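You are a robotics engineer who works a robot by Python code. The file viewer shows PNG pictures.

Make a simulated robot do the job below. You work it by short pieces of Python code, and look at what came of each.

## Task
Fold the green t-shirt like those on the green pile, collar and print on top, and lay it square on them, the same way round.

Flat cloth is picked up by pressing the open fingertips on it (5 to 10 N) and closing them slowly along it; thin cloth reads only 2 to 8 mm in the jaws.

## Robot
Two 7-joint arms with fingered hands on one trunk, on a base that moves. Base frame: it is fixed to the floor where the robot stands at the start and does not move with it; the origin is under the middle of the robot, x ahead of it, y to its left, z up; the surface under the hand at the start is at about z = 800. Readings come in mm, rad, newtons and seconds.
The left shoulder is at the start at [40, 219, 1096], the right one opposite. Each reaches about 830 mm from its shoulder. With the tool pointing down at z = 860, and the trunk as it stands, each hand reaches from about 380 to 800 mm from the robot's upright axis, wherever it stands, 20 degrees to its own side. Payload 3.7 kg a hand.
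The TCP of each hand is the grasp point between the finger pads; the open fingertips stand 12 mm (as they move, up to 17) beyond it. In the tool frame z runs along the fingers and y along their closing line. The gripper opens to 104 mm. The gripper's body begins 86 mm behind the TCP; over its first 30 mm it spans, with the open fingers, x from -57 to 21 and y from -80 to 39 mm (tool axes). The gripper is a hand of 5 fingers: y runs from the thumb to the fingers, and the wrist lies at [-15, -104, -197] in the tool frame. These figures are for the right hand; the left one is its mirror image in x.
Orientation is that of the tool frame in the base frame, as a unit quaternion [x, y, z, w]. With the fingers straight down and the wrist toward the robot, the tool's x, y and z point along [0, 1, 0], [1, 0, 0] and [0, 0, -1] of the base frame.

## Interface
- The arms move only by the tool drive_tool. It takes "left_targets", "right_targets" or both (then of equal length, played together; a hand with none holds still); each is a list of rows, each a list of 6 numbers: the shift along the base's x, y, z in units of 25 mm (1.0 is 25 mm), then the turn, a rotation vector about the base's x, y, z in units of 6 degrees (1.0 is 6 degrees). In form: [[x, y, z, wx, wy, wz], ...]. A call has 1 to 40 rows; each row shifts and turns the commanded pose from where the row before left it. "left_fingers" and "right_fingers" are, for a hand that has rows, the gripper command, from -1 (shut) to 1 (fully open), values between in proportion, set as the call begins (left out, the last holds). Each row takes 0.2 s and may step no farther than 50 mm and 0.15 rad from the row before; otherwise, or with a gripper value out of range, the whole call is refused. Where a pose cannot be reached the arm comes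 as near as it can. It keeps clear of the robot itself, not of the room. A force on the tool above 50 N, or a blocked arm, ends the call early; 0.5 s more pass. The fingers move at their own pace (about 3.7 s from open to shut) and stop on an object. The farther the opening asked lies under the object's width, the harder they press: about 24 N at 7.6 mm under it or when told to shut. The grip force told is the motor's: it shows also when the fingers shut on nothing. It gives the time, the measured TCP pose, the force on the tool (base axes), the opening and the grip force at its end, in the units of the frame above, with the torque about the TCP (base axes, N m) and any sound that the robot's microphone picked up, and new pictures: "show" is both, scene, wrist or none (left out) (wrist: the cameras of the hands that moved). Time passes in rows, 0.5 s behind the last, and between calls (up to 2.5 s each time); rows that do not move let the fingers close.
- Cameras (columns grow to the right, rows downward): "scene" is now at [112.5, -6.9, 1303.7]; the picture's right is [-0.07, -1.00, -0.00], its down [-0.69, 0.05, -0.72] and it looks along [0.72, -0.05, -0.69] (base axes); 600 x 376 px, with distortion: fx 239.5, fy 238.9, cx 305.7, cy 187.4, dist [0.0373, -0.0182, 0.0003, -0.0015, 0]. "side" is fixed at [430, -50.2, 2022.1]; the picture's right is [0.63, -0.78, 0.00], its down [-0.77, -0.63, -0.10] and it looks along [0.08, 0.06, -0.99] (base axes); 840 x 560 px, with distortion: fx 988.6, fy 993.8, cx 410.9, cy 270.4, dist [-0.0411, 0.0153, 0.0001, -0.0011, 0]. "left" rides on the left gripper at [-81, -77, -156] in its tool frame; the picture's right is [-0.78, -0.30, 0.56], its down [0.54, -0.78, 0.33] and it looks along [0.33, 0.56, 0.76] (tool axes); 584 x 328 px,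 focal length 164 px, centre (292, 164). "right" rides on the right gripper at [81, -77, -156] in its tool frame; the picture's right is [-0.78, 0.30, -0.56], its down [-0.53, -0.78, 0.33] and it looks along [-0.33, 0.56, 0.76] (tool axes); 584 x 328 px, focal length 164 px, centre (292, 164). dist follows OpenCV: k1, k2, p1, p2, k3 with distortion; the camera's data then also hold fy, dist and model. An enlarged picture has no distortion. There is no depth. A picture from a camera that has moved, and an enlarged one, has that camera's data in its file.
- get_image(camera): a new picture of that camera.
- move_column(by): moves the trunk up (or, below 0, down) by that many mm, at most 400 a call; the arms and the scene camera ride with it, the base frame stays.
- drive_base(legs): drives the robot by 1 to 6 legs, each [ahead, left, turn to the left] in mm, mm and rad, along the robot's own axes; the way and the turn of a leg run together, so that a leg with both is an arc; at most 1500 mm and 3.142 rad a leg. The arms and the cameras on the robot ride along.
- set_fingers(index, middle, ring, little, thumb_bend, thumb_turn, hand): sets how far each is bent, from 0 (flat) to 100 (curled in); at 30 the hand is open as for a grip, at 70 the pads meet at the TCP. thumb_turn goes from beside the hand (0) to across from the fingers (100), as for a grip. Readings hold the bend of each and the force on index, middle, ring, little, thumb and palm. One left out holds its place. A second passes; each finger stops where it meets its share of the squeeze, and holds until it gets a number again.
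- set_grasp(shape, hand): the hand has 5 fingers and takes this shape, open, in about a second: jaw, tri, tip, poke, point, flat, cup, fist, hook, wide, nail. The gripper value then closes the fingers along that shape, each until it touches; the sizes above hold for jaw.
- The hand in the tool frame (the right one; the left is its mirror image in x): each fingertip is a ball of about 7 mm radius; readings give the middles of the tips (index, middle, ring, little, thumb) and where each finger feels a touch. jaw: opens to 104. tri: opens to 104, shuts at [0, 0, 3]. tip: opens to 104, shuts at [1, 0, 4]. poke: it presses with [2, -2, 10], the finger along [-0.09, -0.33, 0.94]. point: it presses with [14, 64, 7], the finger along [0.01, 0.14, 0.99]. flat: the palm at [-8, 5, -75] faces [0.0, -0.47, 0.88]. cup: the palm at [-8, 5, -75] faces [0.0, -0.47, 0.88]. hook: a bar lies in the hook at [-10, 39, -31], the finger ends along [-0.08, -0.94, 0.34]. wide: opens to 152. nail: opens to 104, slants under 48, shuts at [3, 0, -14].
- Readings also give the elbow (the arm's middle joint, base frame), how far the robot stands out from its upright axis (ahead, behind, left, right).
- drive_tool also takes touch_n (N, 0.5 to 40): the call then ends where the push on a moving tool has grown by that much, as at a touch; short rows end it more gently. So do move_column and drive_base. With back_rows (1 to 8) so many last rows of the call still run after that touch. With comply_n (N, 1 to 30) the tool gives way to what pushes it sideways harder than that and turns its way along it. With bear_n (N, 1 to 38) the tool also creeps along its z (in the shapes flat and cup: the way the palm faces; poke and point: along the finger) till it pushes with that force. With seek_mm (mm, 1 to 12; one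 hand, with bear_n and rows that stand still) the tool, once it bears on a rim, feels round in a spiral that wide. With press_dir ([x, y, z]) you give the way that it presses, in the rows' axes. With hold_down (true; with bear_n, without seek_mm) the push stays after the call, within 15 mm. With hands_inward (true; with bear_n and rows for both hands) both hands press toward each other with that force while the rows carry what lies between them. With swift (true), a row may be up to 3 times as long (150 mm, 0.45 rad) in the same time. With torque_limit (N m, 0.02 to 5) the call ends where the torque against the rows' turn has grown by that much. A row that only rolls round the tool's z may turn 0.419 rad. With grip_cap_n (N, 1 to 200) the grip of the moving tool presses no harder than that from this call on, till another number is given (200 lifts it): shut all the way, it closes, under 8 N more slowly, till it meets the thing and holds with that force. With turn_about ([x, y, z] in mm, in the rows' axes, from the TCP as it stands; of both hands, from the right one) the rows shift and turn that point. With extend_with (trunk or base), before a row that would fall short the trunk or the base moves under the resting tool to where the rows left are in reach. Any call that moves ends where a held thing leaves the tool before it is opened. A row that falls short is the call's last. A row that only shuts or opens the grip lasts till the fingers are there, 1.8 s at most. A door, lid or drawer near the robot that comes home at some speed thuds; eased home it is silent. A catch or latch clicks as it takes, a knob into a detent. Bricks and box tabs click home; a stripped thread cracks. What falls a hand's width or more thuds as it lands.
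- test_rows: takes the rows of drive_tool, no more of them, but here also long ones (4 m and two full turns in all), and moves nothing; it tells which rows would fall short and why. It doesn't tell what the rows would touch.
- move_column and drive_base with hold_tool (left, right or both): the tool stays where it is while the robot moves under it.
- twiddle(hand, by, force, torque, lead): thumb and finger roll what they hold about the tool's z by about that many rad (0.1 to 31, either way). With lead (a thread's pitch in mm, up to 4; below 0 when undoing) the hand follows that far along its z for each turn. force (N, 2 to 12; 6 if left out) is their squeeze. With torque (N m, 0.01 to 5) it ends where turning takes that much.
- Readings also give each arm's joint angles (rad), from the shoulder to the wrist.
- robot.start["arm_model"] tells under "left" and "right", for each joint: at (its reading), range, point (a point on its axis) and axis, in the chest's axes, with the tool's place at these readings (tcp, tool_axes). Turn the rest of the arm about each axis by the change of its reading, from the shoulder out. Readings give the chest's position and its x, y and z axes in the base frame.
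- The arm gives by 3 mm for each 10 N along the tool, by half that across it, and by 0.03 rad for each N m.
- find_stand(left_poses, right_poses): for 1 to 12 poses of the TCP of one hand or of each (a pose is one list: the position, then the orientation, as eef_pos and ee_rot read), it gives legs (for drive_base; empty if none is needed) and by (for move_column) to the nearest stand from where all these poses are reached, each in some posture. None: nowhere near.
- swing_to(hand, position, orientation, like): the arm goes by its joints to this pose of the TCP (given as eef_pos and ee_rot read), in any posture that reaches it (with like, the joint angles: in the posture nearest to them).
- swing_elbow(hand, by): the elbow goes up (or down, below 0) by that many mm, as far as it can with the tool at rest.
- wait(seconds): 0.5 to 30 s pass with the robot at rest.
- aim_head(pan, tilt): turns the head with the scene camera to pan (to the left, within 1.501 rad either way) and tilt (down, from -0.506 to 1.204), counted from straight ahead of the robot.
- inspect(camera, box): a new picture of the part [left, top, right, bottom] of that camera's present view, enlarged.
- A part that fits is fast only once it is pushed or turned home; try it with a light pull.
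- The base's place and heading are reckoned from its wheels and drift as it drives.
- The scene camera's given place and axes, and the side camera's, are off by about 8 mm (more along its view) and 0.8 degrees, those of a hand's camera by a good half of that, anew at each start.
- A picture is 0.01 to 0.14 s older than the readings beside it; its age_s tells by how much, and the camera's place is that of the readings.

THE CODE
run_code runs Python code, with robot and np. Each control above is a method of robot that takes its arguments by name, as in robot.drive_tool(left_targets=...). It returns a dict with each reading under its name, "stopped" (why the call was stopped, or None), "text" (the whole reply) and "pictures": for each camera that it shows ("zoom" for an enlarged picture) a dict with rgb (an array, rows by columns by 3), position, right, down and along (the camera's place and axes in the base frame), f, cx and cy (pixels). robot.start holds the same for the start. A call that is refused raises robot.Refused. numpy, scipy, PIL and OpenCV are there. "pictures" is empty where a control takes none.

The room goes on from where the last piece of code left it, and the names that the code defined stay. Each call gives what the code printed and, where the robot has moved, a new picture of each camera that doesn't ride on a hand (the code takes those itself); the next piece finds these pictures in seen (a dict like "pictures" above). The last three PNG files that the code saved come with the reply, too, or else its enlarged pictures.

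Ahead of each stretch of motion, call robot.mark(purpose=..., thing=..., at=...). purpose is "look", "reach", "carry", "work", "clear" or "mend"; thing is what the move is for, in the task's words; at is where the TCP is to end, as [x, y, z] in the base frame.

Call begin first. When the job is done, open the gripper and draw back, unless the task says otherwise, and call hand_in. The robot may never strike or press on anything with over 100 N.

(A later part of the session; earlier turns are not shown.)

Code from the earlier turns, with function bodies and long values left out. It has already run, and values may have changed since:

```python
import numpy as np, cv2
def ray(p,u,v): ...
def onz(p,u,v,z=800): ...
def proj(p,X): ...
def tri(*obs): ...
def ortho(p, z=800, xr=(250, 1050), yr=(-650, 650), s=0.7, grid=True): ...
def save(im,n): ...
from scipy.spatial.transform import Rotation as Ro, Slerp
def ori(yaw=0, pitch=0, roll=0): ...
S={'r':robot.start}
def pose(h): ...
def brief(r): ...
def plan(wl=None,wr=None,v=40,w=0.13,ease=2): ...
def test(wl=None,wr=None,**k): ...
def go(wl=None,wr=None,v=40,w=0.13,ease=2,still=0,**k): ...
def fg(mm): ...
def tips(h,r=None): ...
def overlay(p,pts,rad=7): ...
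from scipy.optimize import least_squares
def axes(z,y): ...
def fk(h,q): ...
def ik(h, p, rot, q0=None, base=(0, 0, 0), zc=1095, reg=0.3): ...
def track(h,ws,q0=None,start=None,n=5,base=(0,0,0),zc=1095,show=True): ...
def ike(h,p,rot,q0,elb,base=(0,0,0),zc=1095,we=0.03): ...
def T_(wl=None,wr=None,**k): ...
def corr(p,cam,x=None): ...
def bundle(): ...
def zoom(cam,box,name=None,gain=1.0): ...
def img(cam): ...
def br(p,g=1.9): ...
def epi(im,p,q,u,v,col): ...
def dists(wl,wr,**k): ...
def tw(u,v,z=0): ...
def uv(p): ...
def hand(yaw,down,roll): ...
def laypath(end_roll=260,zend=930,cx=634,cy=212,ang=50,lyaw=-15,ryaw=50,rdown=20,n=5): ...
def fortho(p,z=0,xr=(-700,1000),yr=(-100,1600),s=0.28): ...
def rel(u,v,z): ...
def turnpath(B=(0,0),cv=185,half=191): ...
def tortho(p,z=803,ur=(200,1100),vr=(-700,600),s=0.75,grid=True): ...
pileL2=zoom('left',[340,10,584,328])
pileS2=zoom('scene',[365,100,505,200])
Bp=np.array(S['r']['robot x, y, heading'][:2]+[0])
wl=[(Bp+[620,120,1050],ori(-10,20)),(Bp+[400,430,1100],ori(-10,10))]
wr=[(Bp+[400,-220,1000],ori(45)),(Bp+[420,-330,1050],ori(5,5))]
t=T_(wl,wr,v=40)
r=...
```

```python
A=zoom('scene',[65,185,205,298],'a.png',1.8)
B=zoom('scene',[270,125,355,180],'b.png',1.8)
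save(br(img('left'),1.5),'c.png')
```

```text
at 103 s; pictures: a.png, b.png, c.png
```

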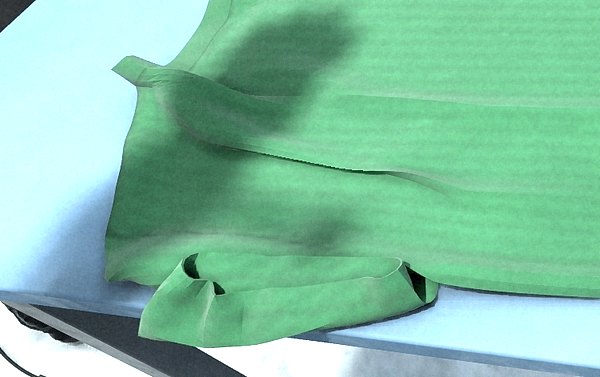

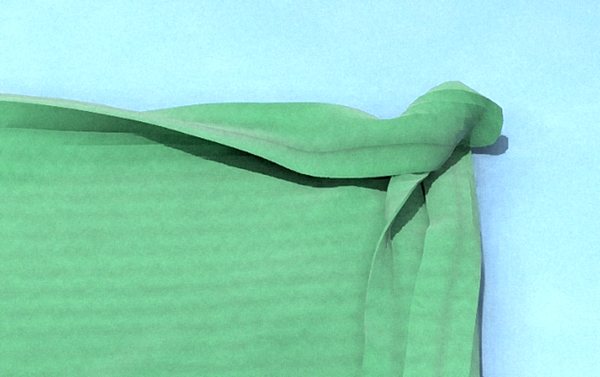

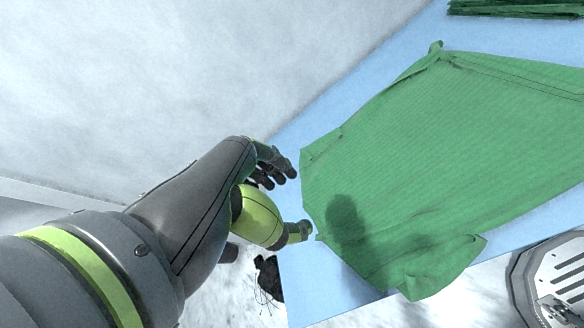

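```python
np.set_printoptions(precision=1,suppress=True)
A=zoom('side',[480,420,680,560]);B=zoom('side',[620,200,800,370]);C=zoom('scene',[290,215,365,280]);D=zoom('scene',[270,125,355,180])
def t2(n,*o):
    X,e=tri(*o);print(n,uv(X),np.round(e,1));return X
t2('tip',(A,468,398),(C,393,113));t2('back edge kink',(A,289,262),(C,224,147));t2('front edge kink',(A,355,224),(C,247,100));t2('pit',(A,300,442),(C,335,228));t2('outer',(A,266,540),(C,352,310))
t2('far tip',(B,650,290),(D,458,82));t2('far tip2',(B,660,355),(D,500,115));t2('cross',(B,490,392),(D,424,185));t2('side seam low',(B,390,270),(D,300,178))
E=zoom('side',[400,0,560,140],'a.png',1.7);F=zoom('scene',[155,120,240,165],'b.png',1.8)
G_=zoom('side',[190,270,350,410],'c.png',1.7);H=zoom('scene',[65,185,205,298])
```

```text
tip [ 460.3 -273.2  818.2] [4.4 4.4]
back edge kink [ 451.  -210.3  795.5] [3.2 3.2]
front edge kink [ 473.6 -217.   795.3] [3.8 3.8]
pit [ 415.8 -251.9  804.3] [6.3 6.3]
outer [ 387.2 -262.6  801.1] [3.1 3.1]
far tip [ 821.1 -240.8  821.8] [6.6 6.6]
far tip2 [ 808.8 -261.7  813.6] [6.7 6.7]
cross [ 755.1 -228.1  811.3] [7.1 7.1]
side seam low [ 764.1 -171.3  802.7] [6.5 6.5]
at 103 s; pictures: a.png, b.png, c.png
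```

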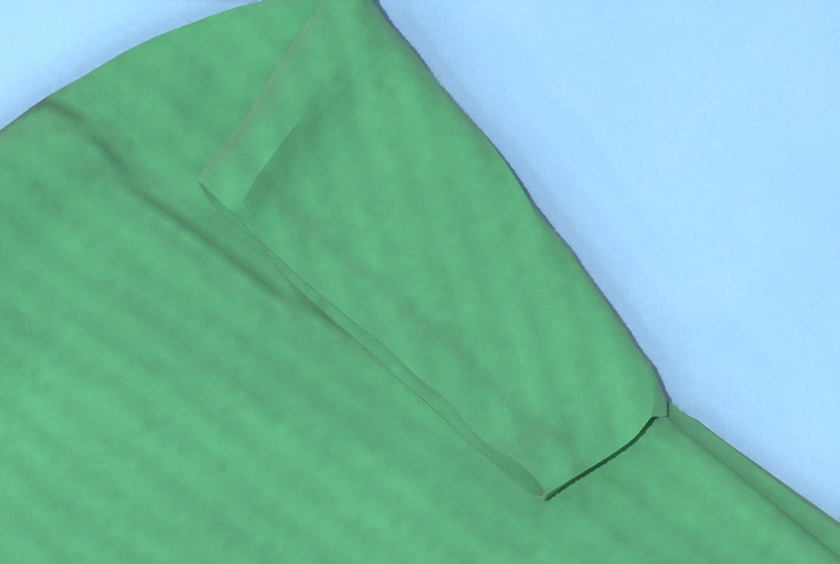

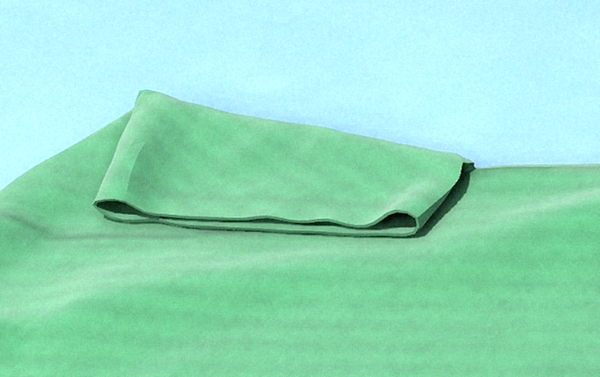

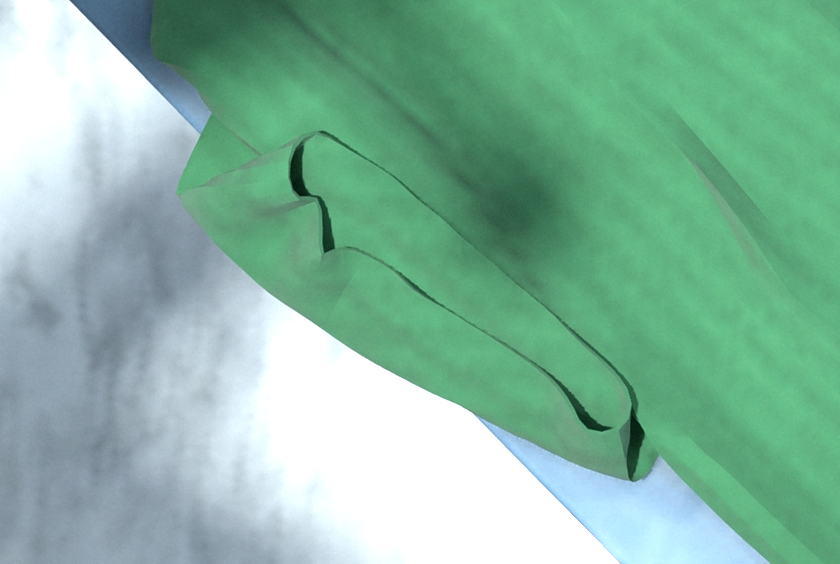

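```python
DR=np.zeros(3)   # true = Rz(th)*(told-b)+b+(dx,dy)
def base_xy(): return np.array(S['r']['robot x, y, heading'][:2]+[0.])
def totrue(p,d=None):
    d=DR if d is None else d;b=base_xy();Rz=Ro.from_euler('z',d[2],degrees=True);q=dict(p)
    q['position']=Rz.apply(p['position']-b)+b+[d[0],d[1],0]
    for k in ('right','down','along'): q[k]=Rz.apply(p[k])
    return q
def told(X):
    b=base_xy();return Ro.from_euler('z',-DR[2],degrees=True).apply(np.array(X,float)-b-[DR[0],DR[1],0])+b
def true(X):
    b=base_xy();return Ro.from_euler('z',DR[2],degrees=True).apply(np.array(X,float)-b)+b+[DR[0],DR[1],0]
def edge_pts(p,which):
    # find the table's blue border along normals of the predicted edge
    out=[]
    if which=='near': pts=[(312.5,v) for v in np.arange(-850,500,25)];n=np.array([-1,0])
    if which=='left': pts=[(u,515) for u in np.arange(330,1000,25)];n=np.array([0,1])
    if which=='right': pts=[(u,-882) for u in np.arange(330,1000,25)];n=np.array([0,-1])
    im=p['rgb'].astype(np.float32);s=np.arange(-35,35,0.5)
    for u,v in pts:
        X=np.array([tw(u+n[0]*k,v+n[1]*k,802) for k in s]);q=proj(p,X).astype(np.float32)
        if (((X-p['position'])@p['along']).min()<50) or q[:,0].min()<2 or q[:,0].max()>im.shape[1]-3 or q[:,1].min()<2 or q[:,1].max()>im.shape[0]-3: continue
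        c=cv2.remap(im,q[:,0][None],q[:,1][None],cv2.INTER_LINEAR)[0];bl=c[:,2]-c[:,0]
        ref=bl[:10].mean()
        if ref<30 or bl[-10:].mean()>0.45*ref or (c[:,1]-c[:,2]).max()>8: continue
        i=np.argmax(bl<0.85*ref)
        if i>10: out.append((u+n[0]*s[i],v+n[1]*s[i]))
    return np.array(out)
scn=img('scene');sde=img('side')
for w_ in ('near','left','right'):
    for nm,p in (('scene',scn),('side',sde)):
        e=edge_pts(p,w_);print(w_,nm,e[::3].round().tolist() if len(e) else None)
def fitdrift(F,sz=6):
    def res(x):
        out=[x[0]/30,x[1]/30,x[2]/0.7]
        for j,(a,b,z) in enumerate(F):
            X=x[3+3*j:][:3]
            for p,u,v in (a,(totrue(b[0],x[:3]),b[1],b[2])):
                o,d=ray(p,u,v);w=X-o;out+=list((w-d*(w@d))/1.5)
            out.append((X[2]-z)/sz)
        return np.array(out)
    s=least_squares(res,np.r_[DR,np.ravel([onz(*a,z) for a,b,z in F])],loss='soft_l1');DR[:]=s.x[:3]
    print('drift',DR,'rms',np.sqrt(np.mean(res(s.x)**2)));return [uv(s.x[3+3*j:][:3]) for j in range(len(F))]
for X in fitdrift([((A,289,262),(C,224,147),811),((A,355,224),(C,247,100),812),((A,468,398),(C,393,113),822),((A,300,442),(C,335,228),815),((B,490,392),(D,424,185),818),((E,665,410),(F,472,165),812),((E,545,497),(F,418,235),811),((E,200,180),(F,95,203),815),((G_,320,131),(H,190,255),835)]): print(X)
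```

```text
near scene [[308.0, -700.0], [308.0, -625.0], [308.0, -550.0], [309.0, -475.0], [310.0, -400.0], [310.0, -325.0], [310.0, -250.0], [310.0, -175.0], [310.0, -50.0], [314.0, 350.0]]
near side [[316.0, -150.0], [316.0, -75.0], [314.0, 0.0]]
left scene [[430.0, 502.0], [505.0, 502.0], [580.0, 504.0], [655.0, 504.0], [730.0, 504.0], [805.0, 506.0], [880.0, 506.0], [955.0, 506.0]]
left side [[330.0, 514.0], [405.0, 514.0], [480.0, 514.0]]
right scene [[630.0, -886.0], [705.0, -887.0], [880.0, -888.0]]
right side None
drift [6.2 6.8 0.5] rms 0.495151776259653
[ 449.4 -203.7  810.3]
[ 471.6 -210.2  810.1]
[ 459.7 -265.8  829.7]
[ 415.3 -244.7  818.4]
[ 751.5 -220.3  820.4]
[777.8 133.4 815.1]
[732.  141.2 811. ]
[726.  286.4 818.1]
[339.  208.9 832.4]
at 103 s; pictures: none, as the robot has not moved
```

```python
TY=-6.4
def P_(u,v,z): return told(tw(u,v,z))
g=P_(447,-254,824);O=ori(90+TY,25)
wr=[(P_(450,-330,930),ori(55,18)),(g+[0,-8,32],O)]
t=T_(None,wr+[(g,O),(P_(430,-290,860),ori(45,18)),(P_(385,-320,825),ori(0,10))])
if 'every row' in t['text']:
    robot.mark(purpose='reach',thing='green t-shirt, near hem corner',at=g.tolist())
    r=go(None,wr,right_fingers=fg(38))
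    W=zoom('right',[220,130,380,270]);im=overlay(W,list(tips('right'))+[P_(459.7,-265.8,829.7),P_(449.4,-203.7,810.3),P_(415.3,-244.7,818.4)]);save(im,'a.png')
    C2=zoom('scene',[290,200,400,280]);save(overlay(C2,tips('right')),'b.png')
```

```text
26 26 right hand would fall short: row 20, 21, 22, 23, 24, 25, 26 (row 20: joint 4 at its end (1 is at the shoulder); short by 8.0 mm and 0.122 rad; the last pose is in reach with the trunk moved by 100.0 mm; with extend_with the robot looks for a place from which the rows are in reach)
at 103 s; pictures: scene, side
```

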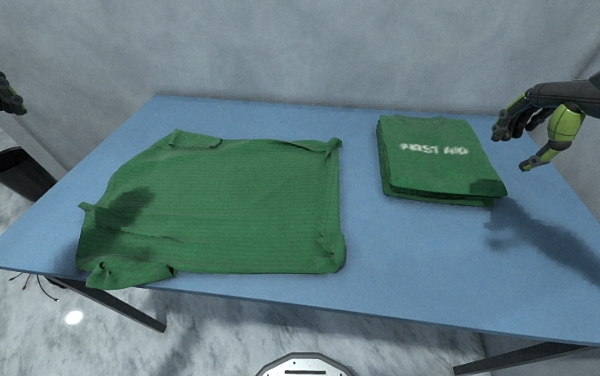

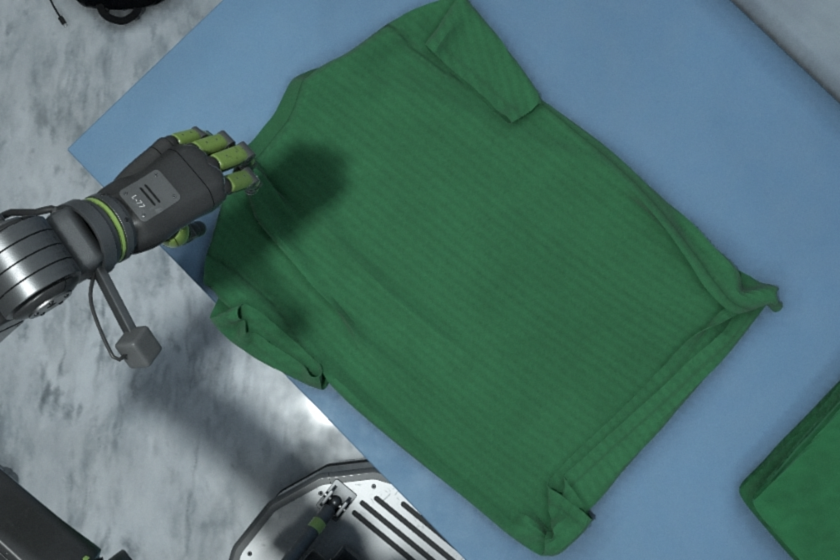

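```python
O=ori(5,33)
a0=P_(725,-170,835)
wr=[(P_(620,-330,960),ori(10,25)),(P_(715,-175,865),O),(a0,O)]
t=T_(None,wr+[(a0-[0,0,14],O),(P_(850,-185,824),O)])
if 'every row' in t['text']:
    robot.mark(purpose='work',thing='green t-shirt, smooth the far hem corner',at=P_(850,-185,824).tolist())
    r=go(None,wr,right_fingers=-1,v=32)
    r=brief(robot.drive_tool(right_targets=[[0,0,-0.1,0,0,0]]*12,touch_n=1.5))
    print(uv(true(pose('right')[0])),r['right_fingertips'])
    W=zoom('right',[220,130,380,270],'a.png',1.6);C2=zoom('scene',[270,115,375,185],'b.png',1.7)
```

```text
18 18 every row is in reach
t 107.1 stopped: None
  left [432.1, 189.9, 1099.4] F [-0.4, 0.0, -0.3] gap 48.1 grip 0.0 ff [0.1, 0.0, 0.0, 0.0, 0.1, 0.0]
  right [695.2, -262.9, 834.4] F [0.4, 0.3, -0.5] gap 0.0 grip 2.7 ff [0.0, 0.0, 0.0, 0.0, 0.1, 0.0]
   right joints allow a turn about the tool's z of: [1.92, -2.269]
t 109.4 stopped: stopped in row 9 (right hand): the force on the tool changed by as much as was asked; the commanded pose now lies on the row's line, as far along as the tool got
  left [432.3, 189.8, 1099.3] F [-0.4, -0.1, -0.3] gap 48.1 grip 0.1 ff [0.0, 0.0, 0.0, 0.1, 0.1, 0.1]
  right [694.8, -262.8, 817.5] F [0.3, 0.2, -0.2] gap 0.0 grip 23.8 ff [0.1, 0.0, 0.1, 0.1, 0.1, 0.0]
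   right joints allow a turn about the tool's z of: [1.92, -2.269] | stopped in row 9 (right hand): the force on the tool changed by as much as was asked; the commanded pose now lies on the row's line, as far along as the tool got
[ 724.6 -170.5  817.5] [[7.5, 0.9, 3.9], [-13.1, -0.7, 3.2], [-27.4, -0.7, -0.5], [-42.0, 1.3, -11.2], [-1.7, -1.0, 1.7]]
at 110 s; pictures: scene, side, a.png, b.png
```

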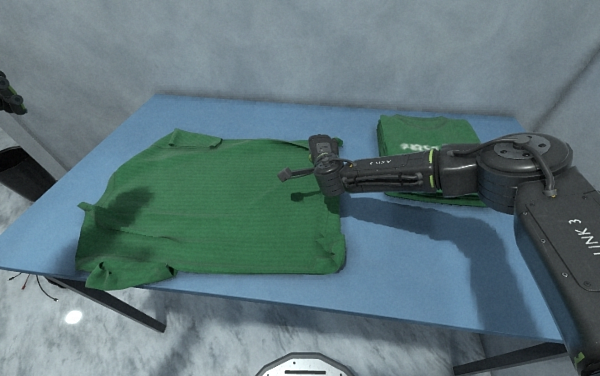

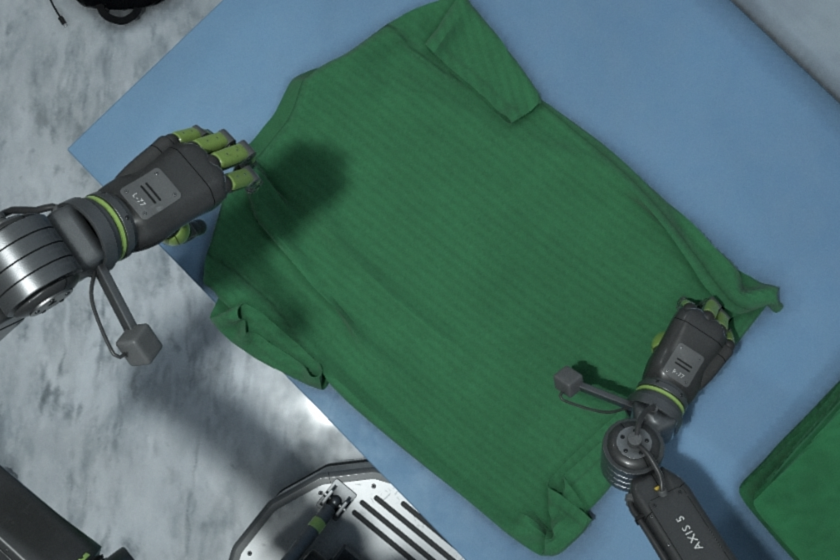

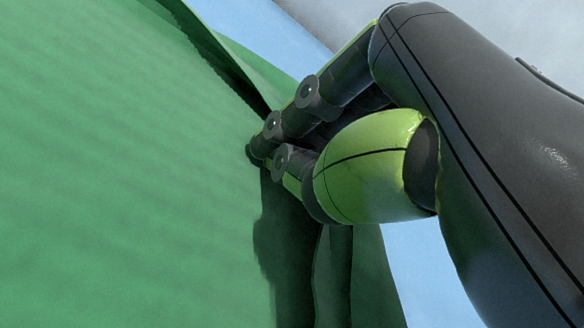

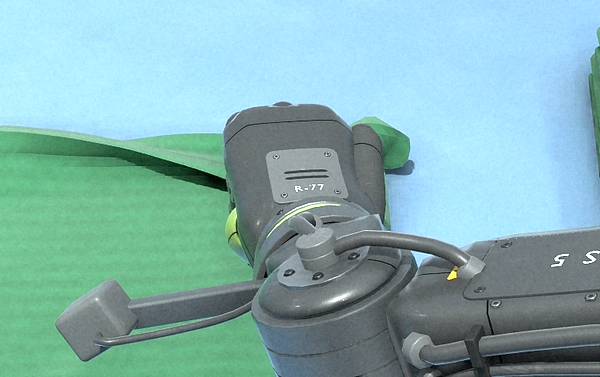

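```python
r=go(None,[(P_(800,-175,818),None),(P_(862,-182,819),None)],v=12,ease=1)
W=zoom('right',[180,90,400,290],'a.png',1.6);C2=zoom('side',[600,170,820,380],'b.png',1.7)
```

```text
t 115.6 stopped: None
  left [432.1, 189.9, 1099.4] F [-0.2, 0.0, -0.4] gap 48.1 grip 0.1 ff [0.1, 0.1, 0.0, 0.0, 0.1, 0.0]
  right [830.1, -289.8, 819.5] F [0.6, 0.1, -0.6] gap 0.0 grip 3.6 ff [0.0, 0.0, 0.0, 0.0, 0.0, 0.0]
   right joints allow a turn about the tool's z of: [0.175, -0.349]
at 116 s; pictures: scene, side, a.png, b.png
```

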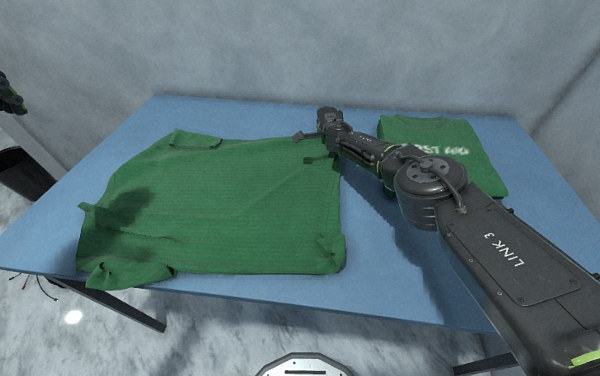

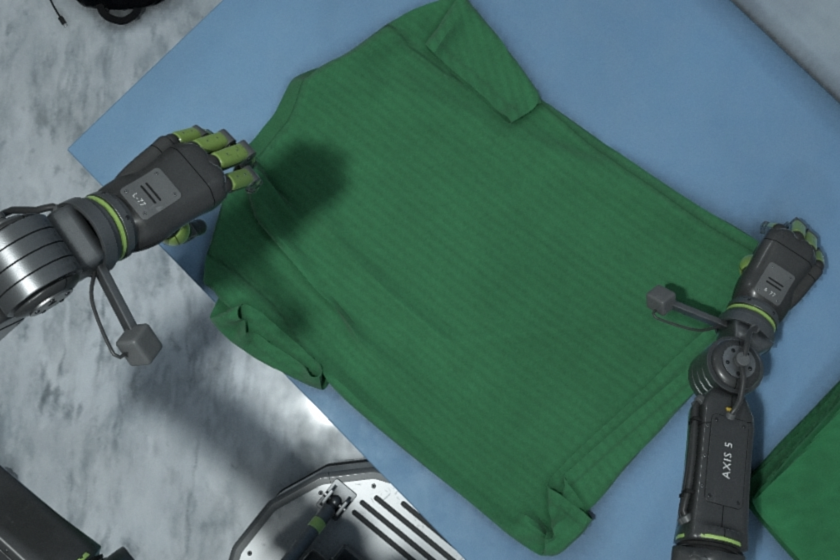

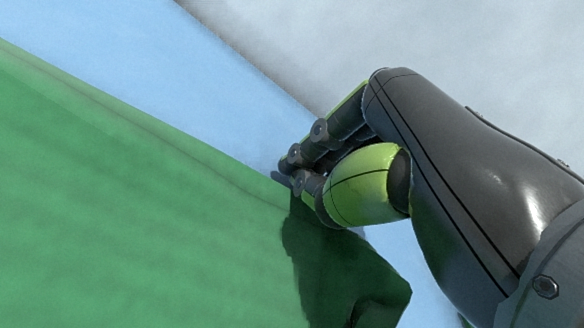

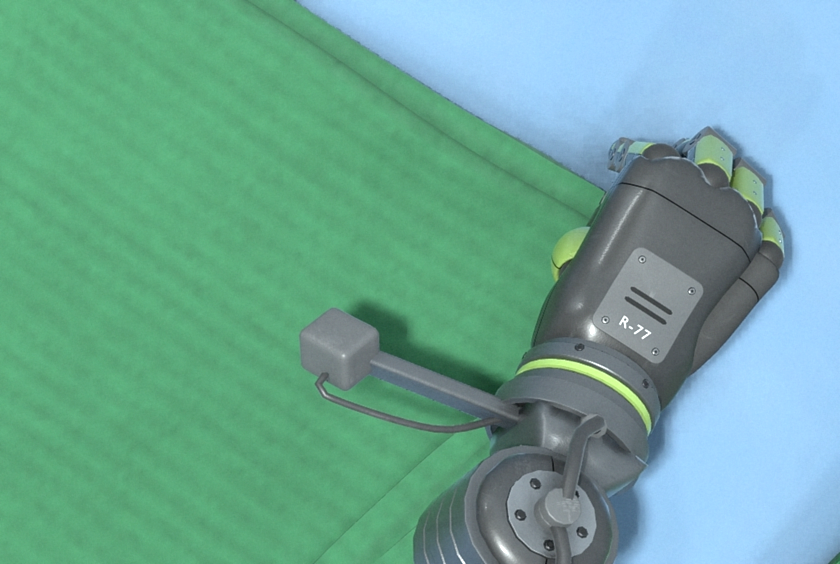

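```python
def lowoff(h,O,ft=None):
    ft=np.array(ft if ft is not None else S['r'][h+'_fingertips'],float);return O.apply(ft)[:,2].min()-7
O2=ori(0,28,-28);zt=806.8-lowoff('right',O2);print(zt,O2.apply(np.array(S['r']['right_fingertips'],float)))
wr=[(P_(845,-175,850),ori(5,32,-5)),(P_(785,-160,850),ori(0,30,-22)),(P_(765,-165,zt+8),O2)]
t=T_(None,wr+[(P_(780,-330,zt),O2)],v=22)
if 'every row' in t['text']:
    robot.mark(purpose='work',thing='green t-shirt, smooth the hem',at=P_(780,-330,zt).tolist())
    r=go(None,wr,v=22,ease=1)
    W=zoom('right',[180,90,400,320],'a.png',1.6);C2=zoom('side',[620,170,840,400],'b.png',1.7);C3=zoom('scene',[270,115,375,185],'c.png',1.7)
```

```text
819.9990808500105 [[  3.3   5.   -6.2]
 [  3.9 -11.3   3.1]
 [  3.5 -22.9  13.8]
 [ -0.3 -31.5  31.9]
 [ -2.7  -2.3   1.4]]
16 16 every row is in reach
t 117.5 stopped: None
  left [432.1, 189.8, 1099.4] F [-0.1, 0.2, 0.0] gap 48.1 grip 0.1 ff [0.0, 0.1, 0.1, 0.0, 0.0, 0.0]
  right [735.0, -262.6, 828.2] F [0.2, -0.2, -0.2] gap 0.0 grip 3.5 ff [0.0, 0.0, 0.0, 0.0, 0.1, 0.0]
   right joints allow a turn about the tool's z of: [0.698, -0.873]
at 118 s; pictures: scene, side, a.png, b.png, c.png
```

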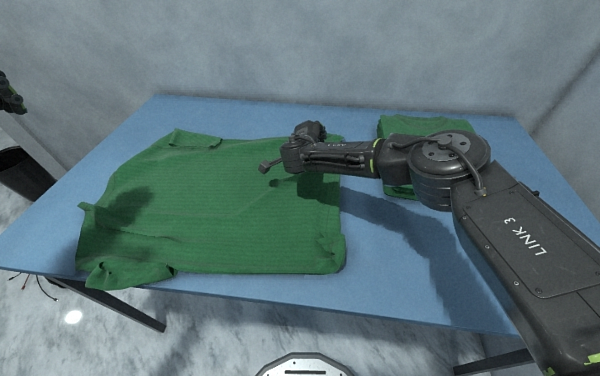

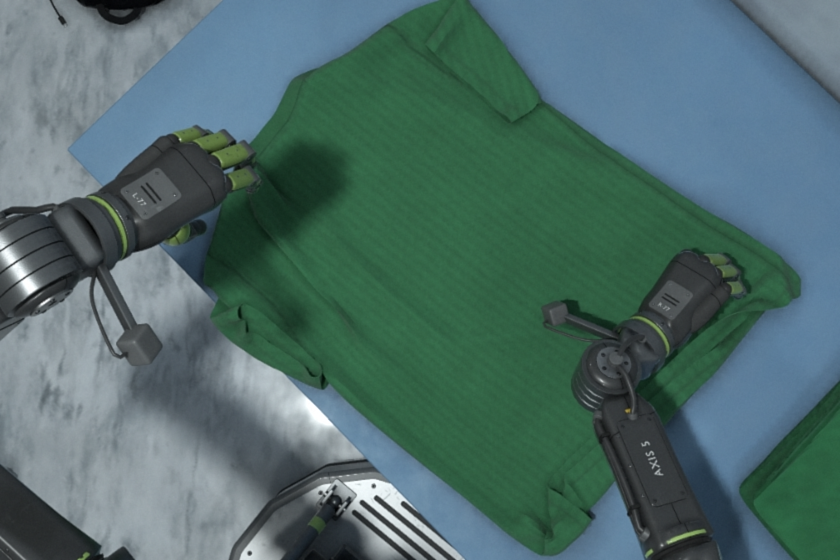

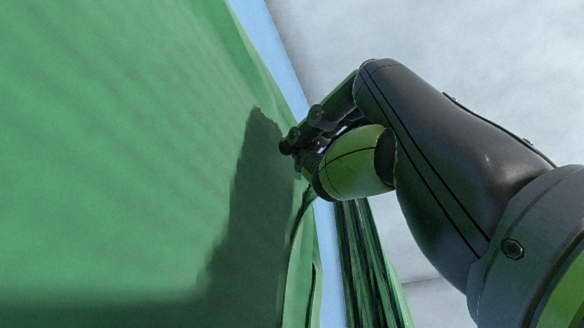

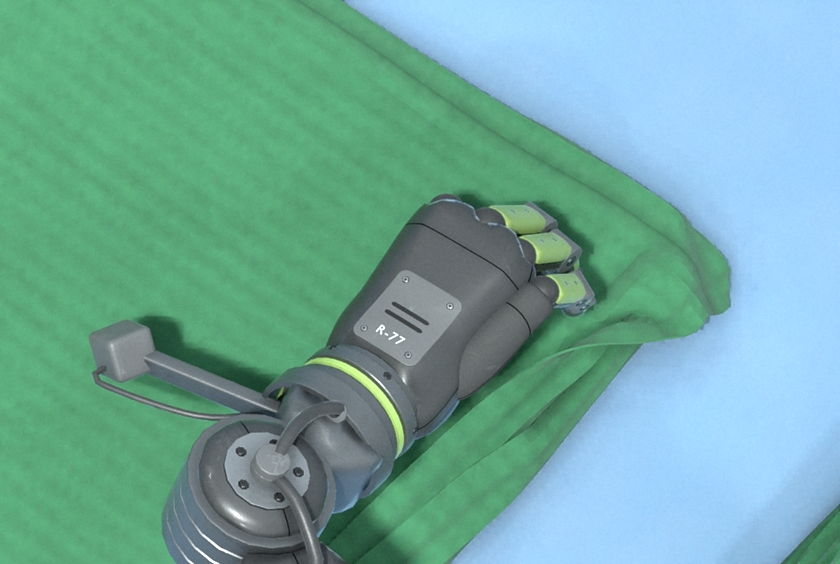

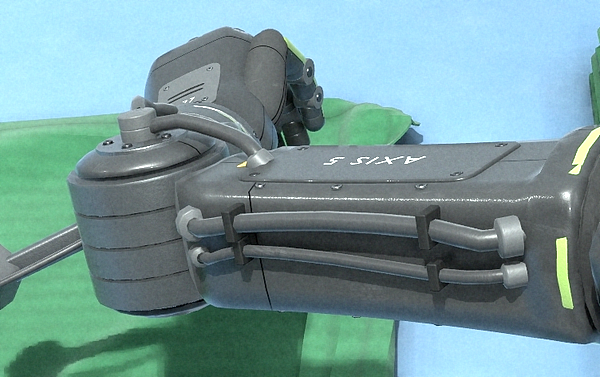

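```python
r=go(None,[(P_(762,-180,zt+0.5),O2),(P_(762,-240,zt),None),(P_(765,-305,zt),None)],v=12,ease=1)
W=zoom('right',[130,90,400,328],'a.png',1.6);C2=zoom('side',[520,200,840,560],'b.png',1.7)
```

```text
t 120.8 stopped: None
  left [432.1, 190.0, 1099.3] F [-0.2, 0.0, 0.0] gap 48.1 grip 0.0 ff [0.0, 0.0, 0.0, 0.0, 0.0, 0.1]
  right [718.6, -400.8, 820.3] F [0.1, -0.3, -0.2] gap 0.0 grip 2.6 ff [0.0, 0.1, 0.0, 0.0, 0.0, 0.0]
   right joints allow a turn about the tool's z of: [1.396, -0.873]
at 121 s; pictures: scene, side, a.png, b.png
```

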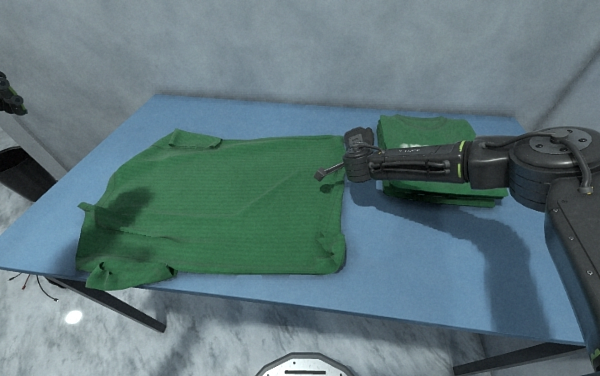

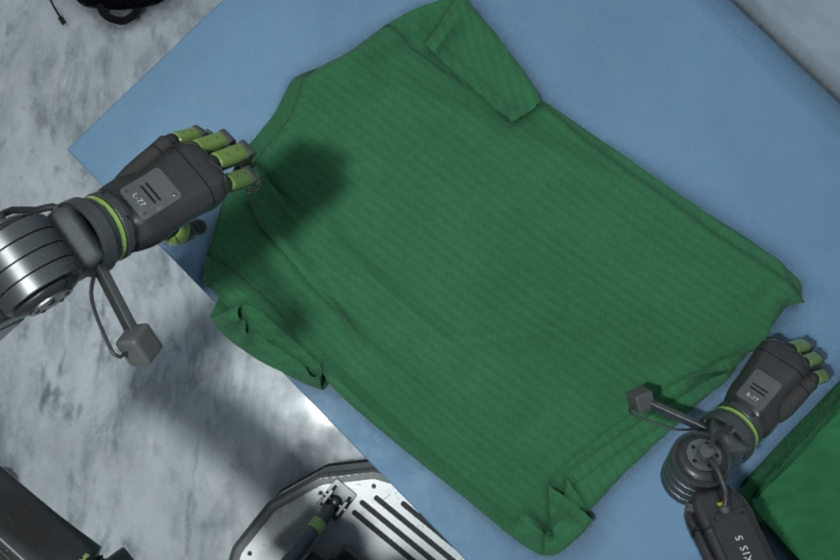

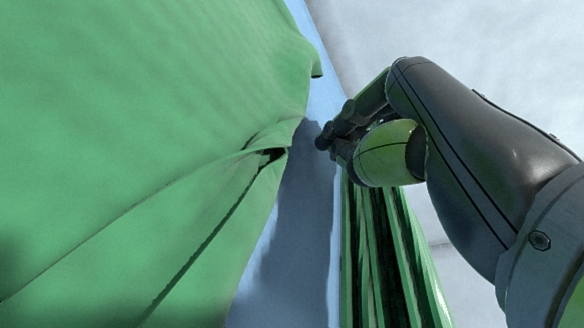

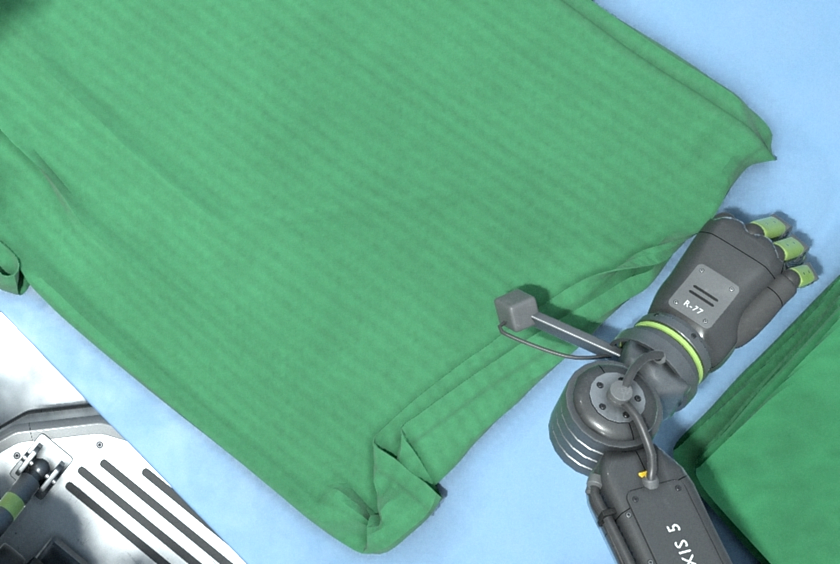

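```python
O3=ori(-5,22,-28);zt3=806.8-lowoff('right',O3)
wr=[(P_(745,-285,848),O2),(P_(690,-205,846),O3),(P_(672,-182,zt3+6),O3),(P_(668,-200,zt3),O3),(P_(660,-250,zt3),O3),(P_(650,-310,zt3),O3)]
t=T_(None,wr,v=16)
if 'every row' in t['text']:
    r=go(None,wr,v=16,ease=1)
    W=zoom('right',[130,90,400,328],'a.png',1.6);C2=zoom('side',[520,200,840,560],'b.png',1.7)
```

```text
22 22 every row is in reach
t 126.1 stopped: None
  left [432.1, 189.9, 1099.4] F [-0.1, -0.1, -0.4] gap 48.1 grip 0.0 ff [0.0, 0.0, 0.0, 0.1, 0.0, 0.0]
  right [604.4, -392.8, 819.9] F [-0.3, -0.2, -0.2] gap 0.0 grip 2.8 ff [0.1, 0.1, 0.0, 0.0, 0.1, 0.0]
   right joints allow a turn about the tool's z of: [1.92, -3.84]
at 126 s; pictures: scene, side, a.png, b.png
```

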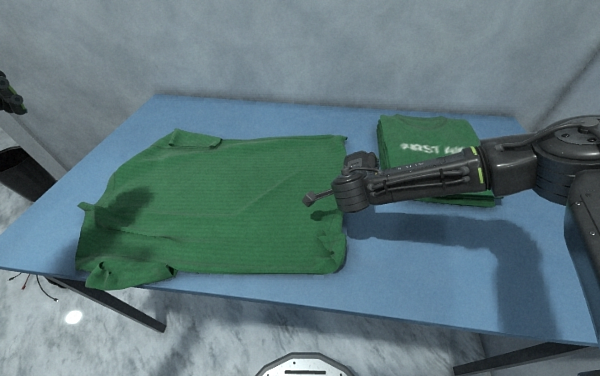

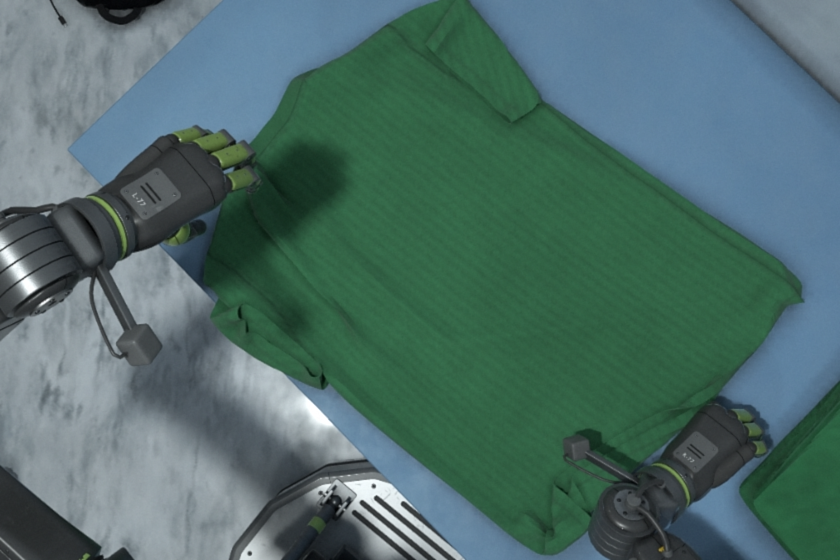

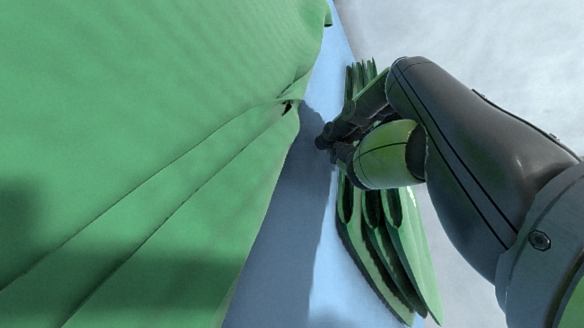

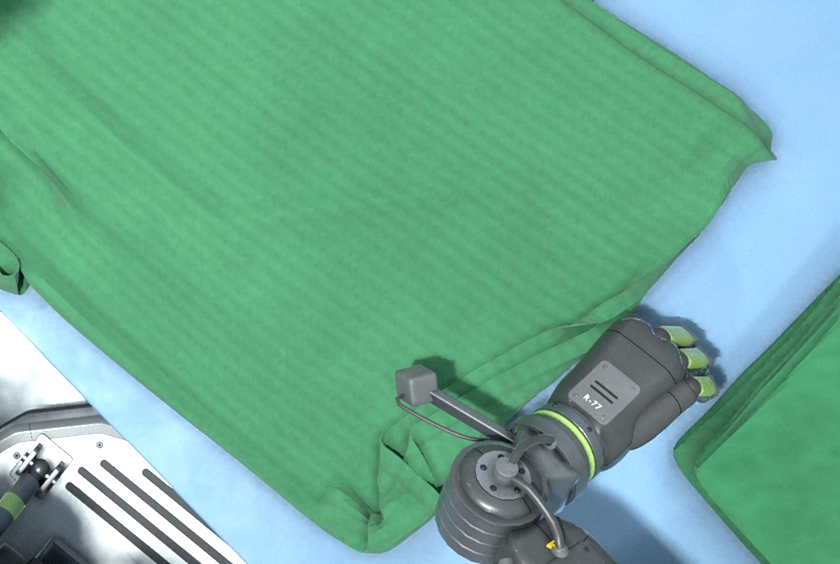

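```python
W=zoom('right',[240,85,330,165],'a.png',1.8);C2=zoom('side',[680,240,820,420],'b.png',1.7);C3=zoom('scene',[300,125,365,175],'c.png',1.7)
```

```text
at 126 s; pictures: a.png, b.png, c.png
```

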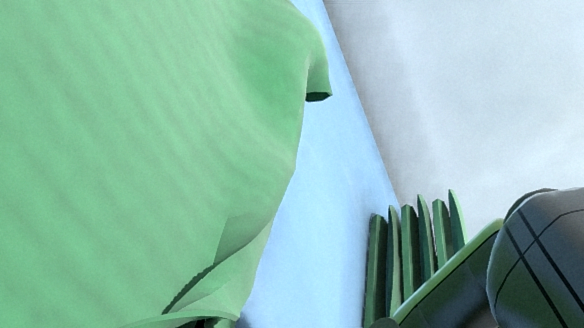

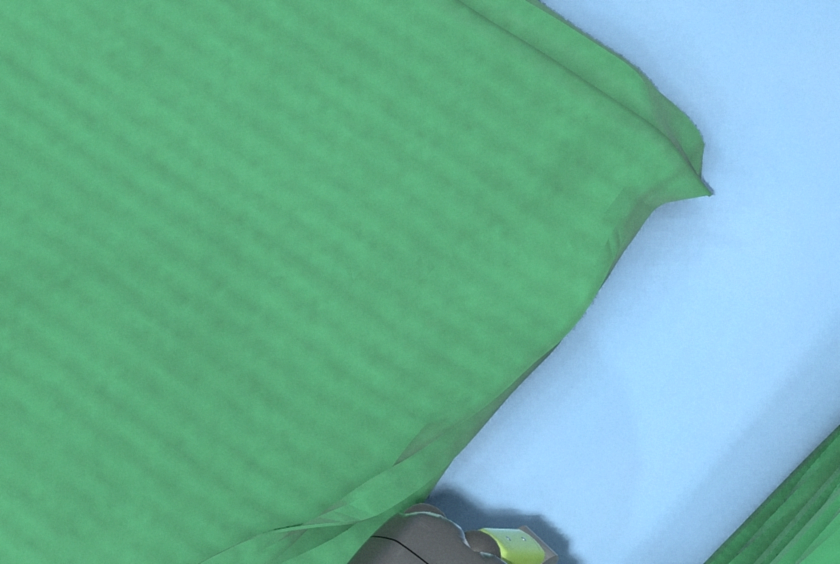

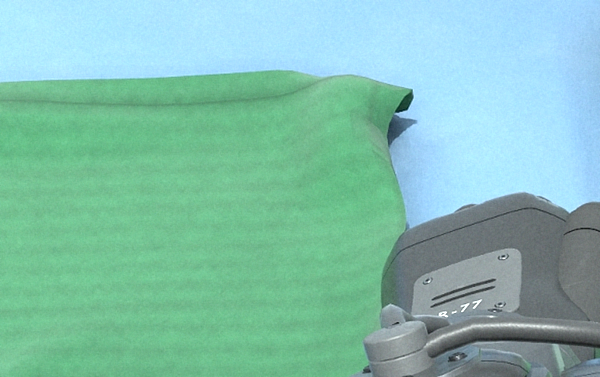

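```python
robot.mark(purpose='reach',thing='green t-shirt, near hem corner',at=tw(447,-254,824).tolist())
Bp=base_xy()
r=go(None,[(P_(630,-312,865),O3),(Bp+[470,-370,960],ori(45,18))],v=35,right_fingers=fg(38))
b=S['r']['robot x, y, heading']
r=brief(robot.drive_base(legs=[[-5-b[0],-20-b[1],0]]));print(r['robot x, y, heading'])
scn=img('scene');sde=img('side')
for w_ in ('near','left'):
    for nm,p in (('scene',scn),('side',sde)):
        e=edge_pts(p,w_);print(w_,nm,e[::3].round().tolist() if len(e) else None)
save(tortho(sde,z=806,ur=(250,950),vr=(-400,450),s=1.3),'a.png');save(tortho(scn,z=806,ur=(250,950),vr=(-400,450),s=1.3),'b.png')
```

```text
t 129.4 stopped: None
  left [431.2, 188.9, 1100.5] F [-0.3, 0.3, -0.2] gap 48.1 grip 0.0 ff [0.0, 0.1, 0.0, 0.0, 0.0, 0.0]
  right [500.7, -610.5, 960.0] F [0.3, 0.5, -0.6] gap 36.3 grip 0.0 ff [0.0, 0.0, 0.1, 0.0, 0.0, 0.0]
   right joints allow a turn about the tool's z of: [3.316, -2.443]
t 131.6 stopped: None
  left [398.3, 407.9, 1099.7] F [-0.3, 0.2, -0.1] gap 48.1 grip 0.0 ff [0.1, 0.0, 0.0, 0.0, 0.0, 0.0]
  right [466.9, -391.7, 960.2] F [0.0, 0.6, -0.6] gap 36.3 grip 0.2 ff [0.0, 0.0, 0.0, 0.0, 0.0, 0.0]
   
[-3.8, -23.0, -0.006]
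near scene [[308.0, -500.0], [309.0, -425.0], [310.0, -350.0], [310.0, -275.0], [310.0, -200.0], [311.0, -125.0], [314.0, 325.0], [316.0, 400.0], [318.0, 475.0]]
near side [[316.0, -150.0], [316.0, -75.0], [314.0, 0.0], [312.0, 350.0], [312.0, 425.0]]
left scene [[330.0, 500.0], [405.0, 488.0], [480.0, 495.0], [555.0, 505.0], [630.0, 506.0], [705.0, 506.0], [780.0, 507.0], [855.0, 507.0], [930.0, 508.0]]
left side [[330.0, 502.0], [405.0, 490.0], [480.0, 504.0]]
at 132 s; pictures: scene, side, a.png, b.png
```

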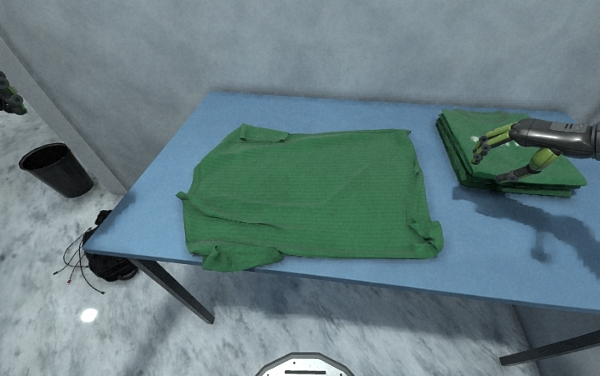

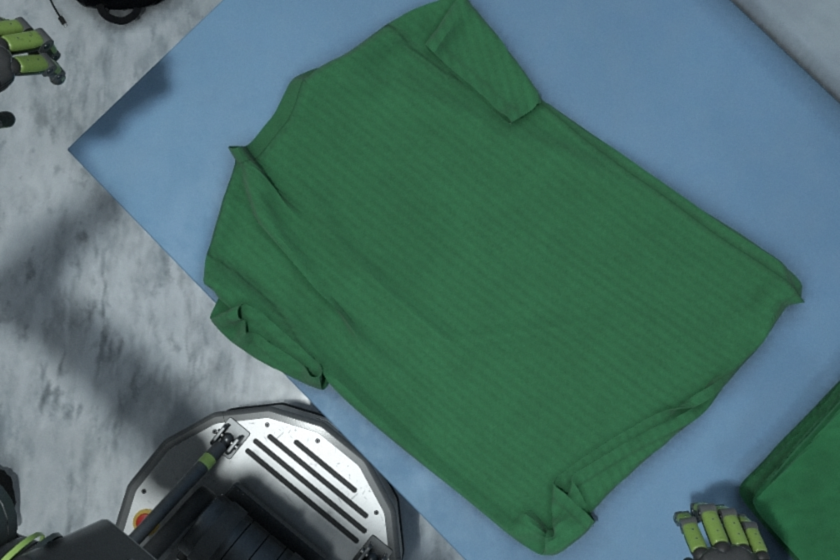

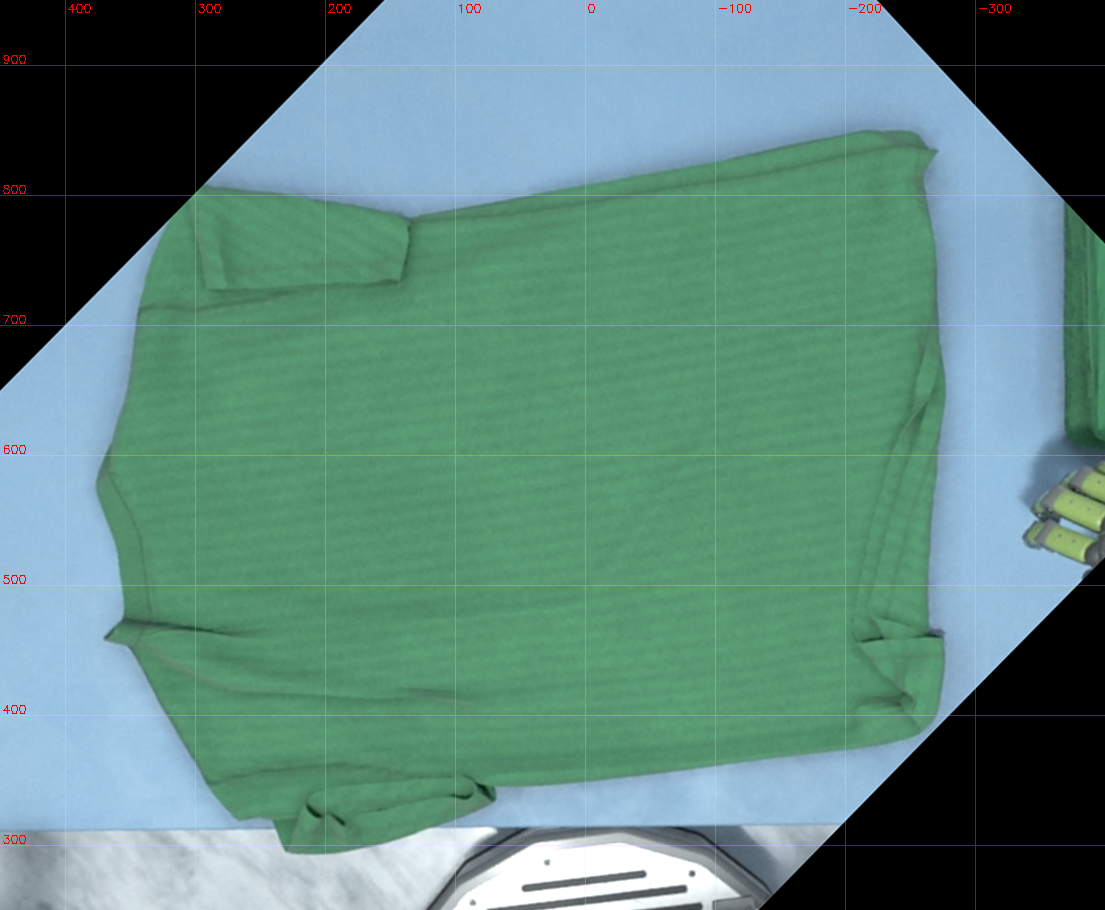

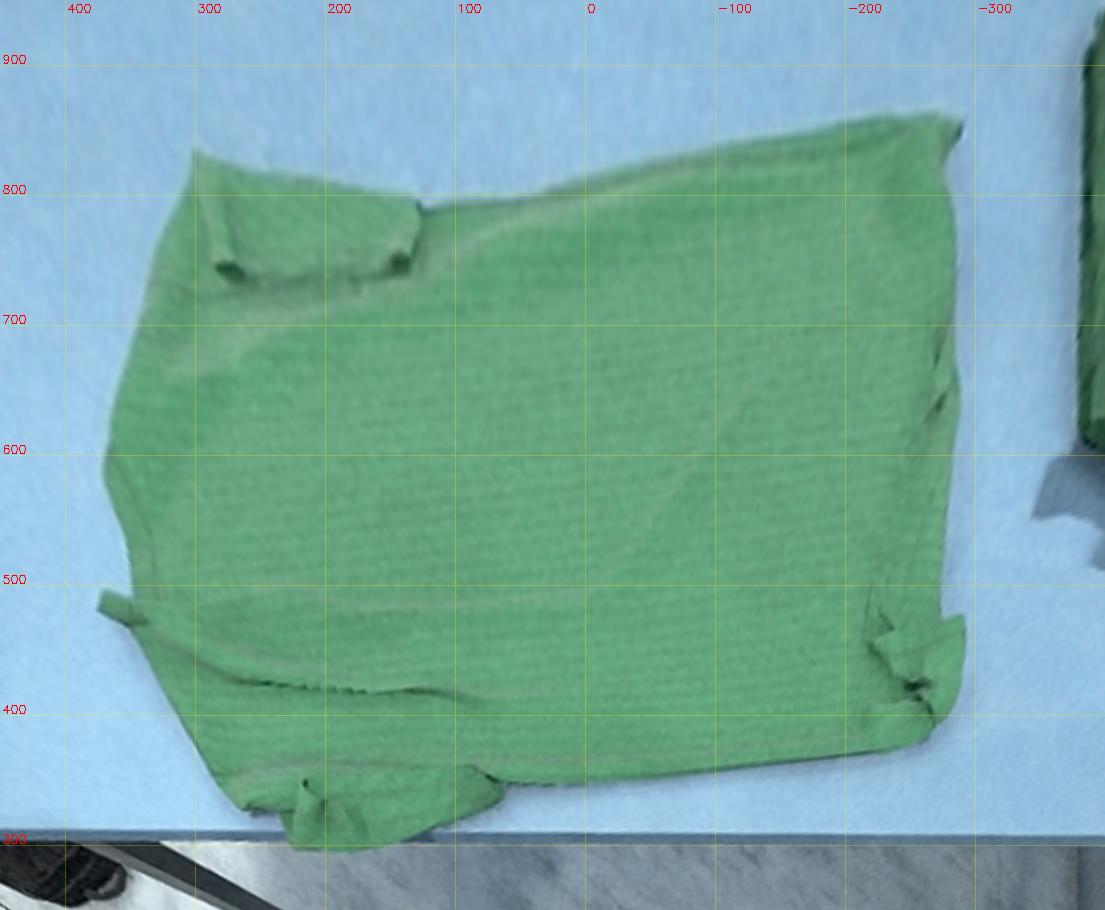

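```python
A=zoom('side',[480,420,680,560],'a.png',1.7);C=zoom('scene',[390,205,460,268],'b.png',1.8);F=zoom('scene',[220,115,305,160],'c.png',1.8)
```

```text
at 132 s; pictures: a.png, b.png, c.png
```

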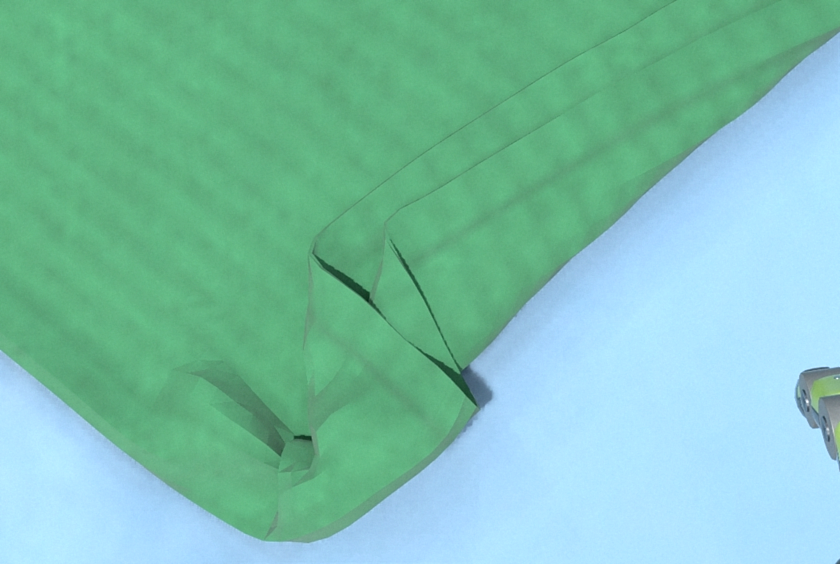

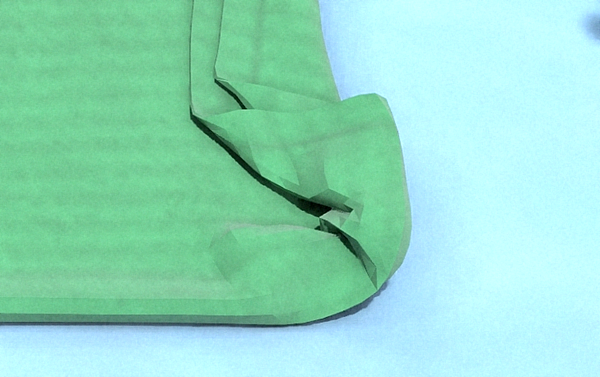

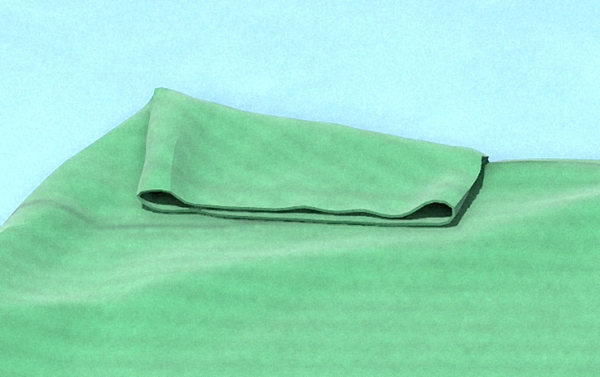

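```python
save(br(pileS2,1.6),'a.png');save(br(pileL2,1.6),'b.png')
save(tortho(pileS2,z=853,ur=(540,1000),vr=(-720,-320),s=2.0),'c.png')
```

```text
at 132 s; pictures: a.png, b.png, c.png
```

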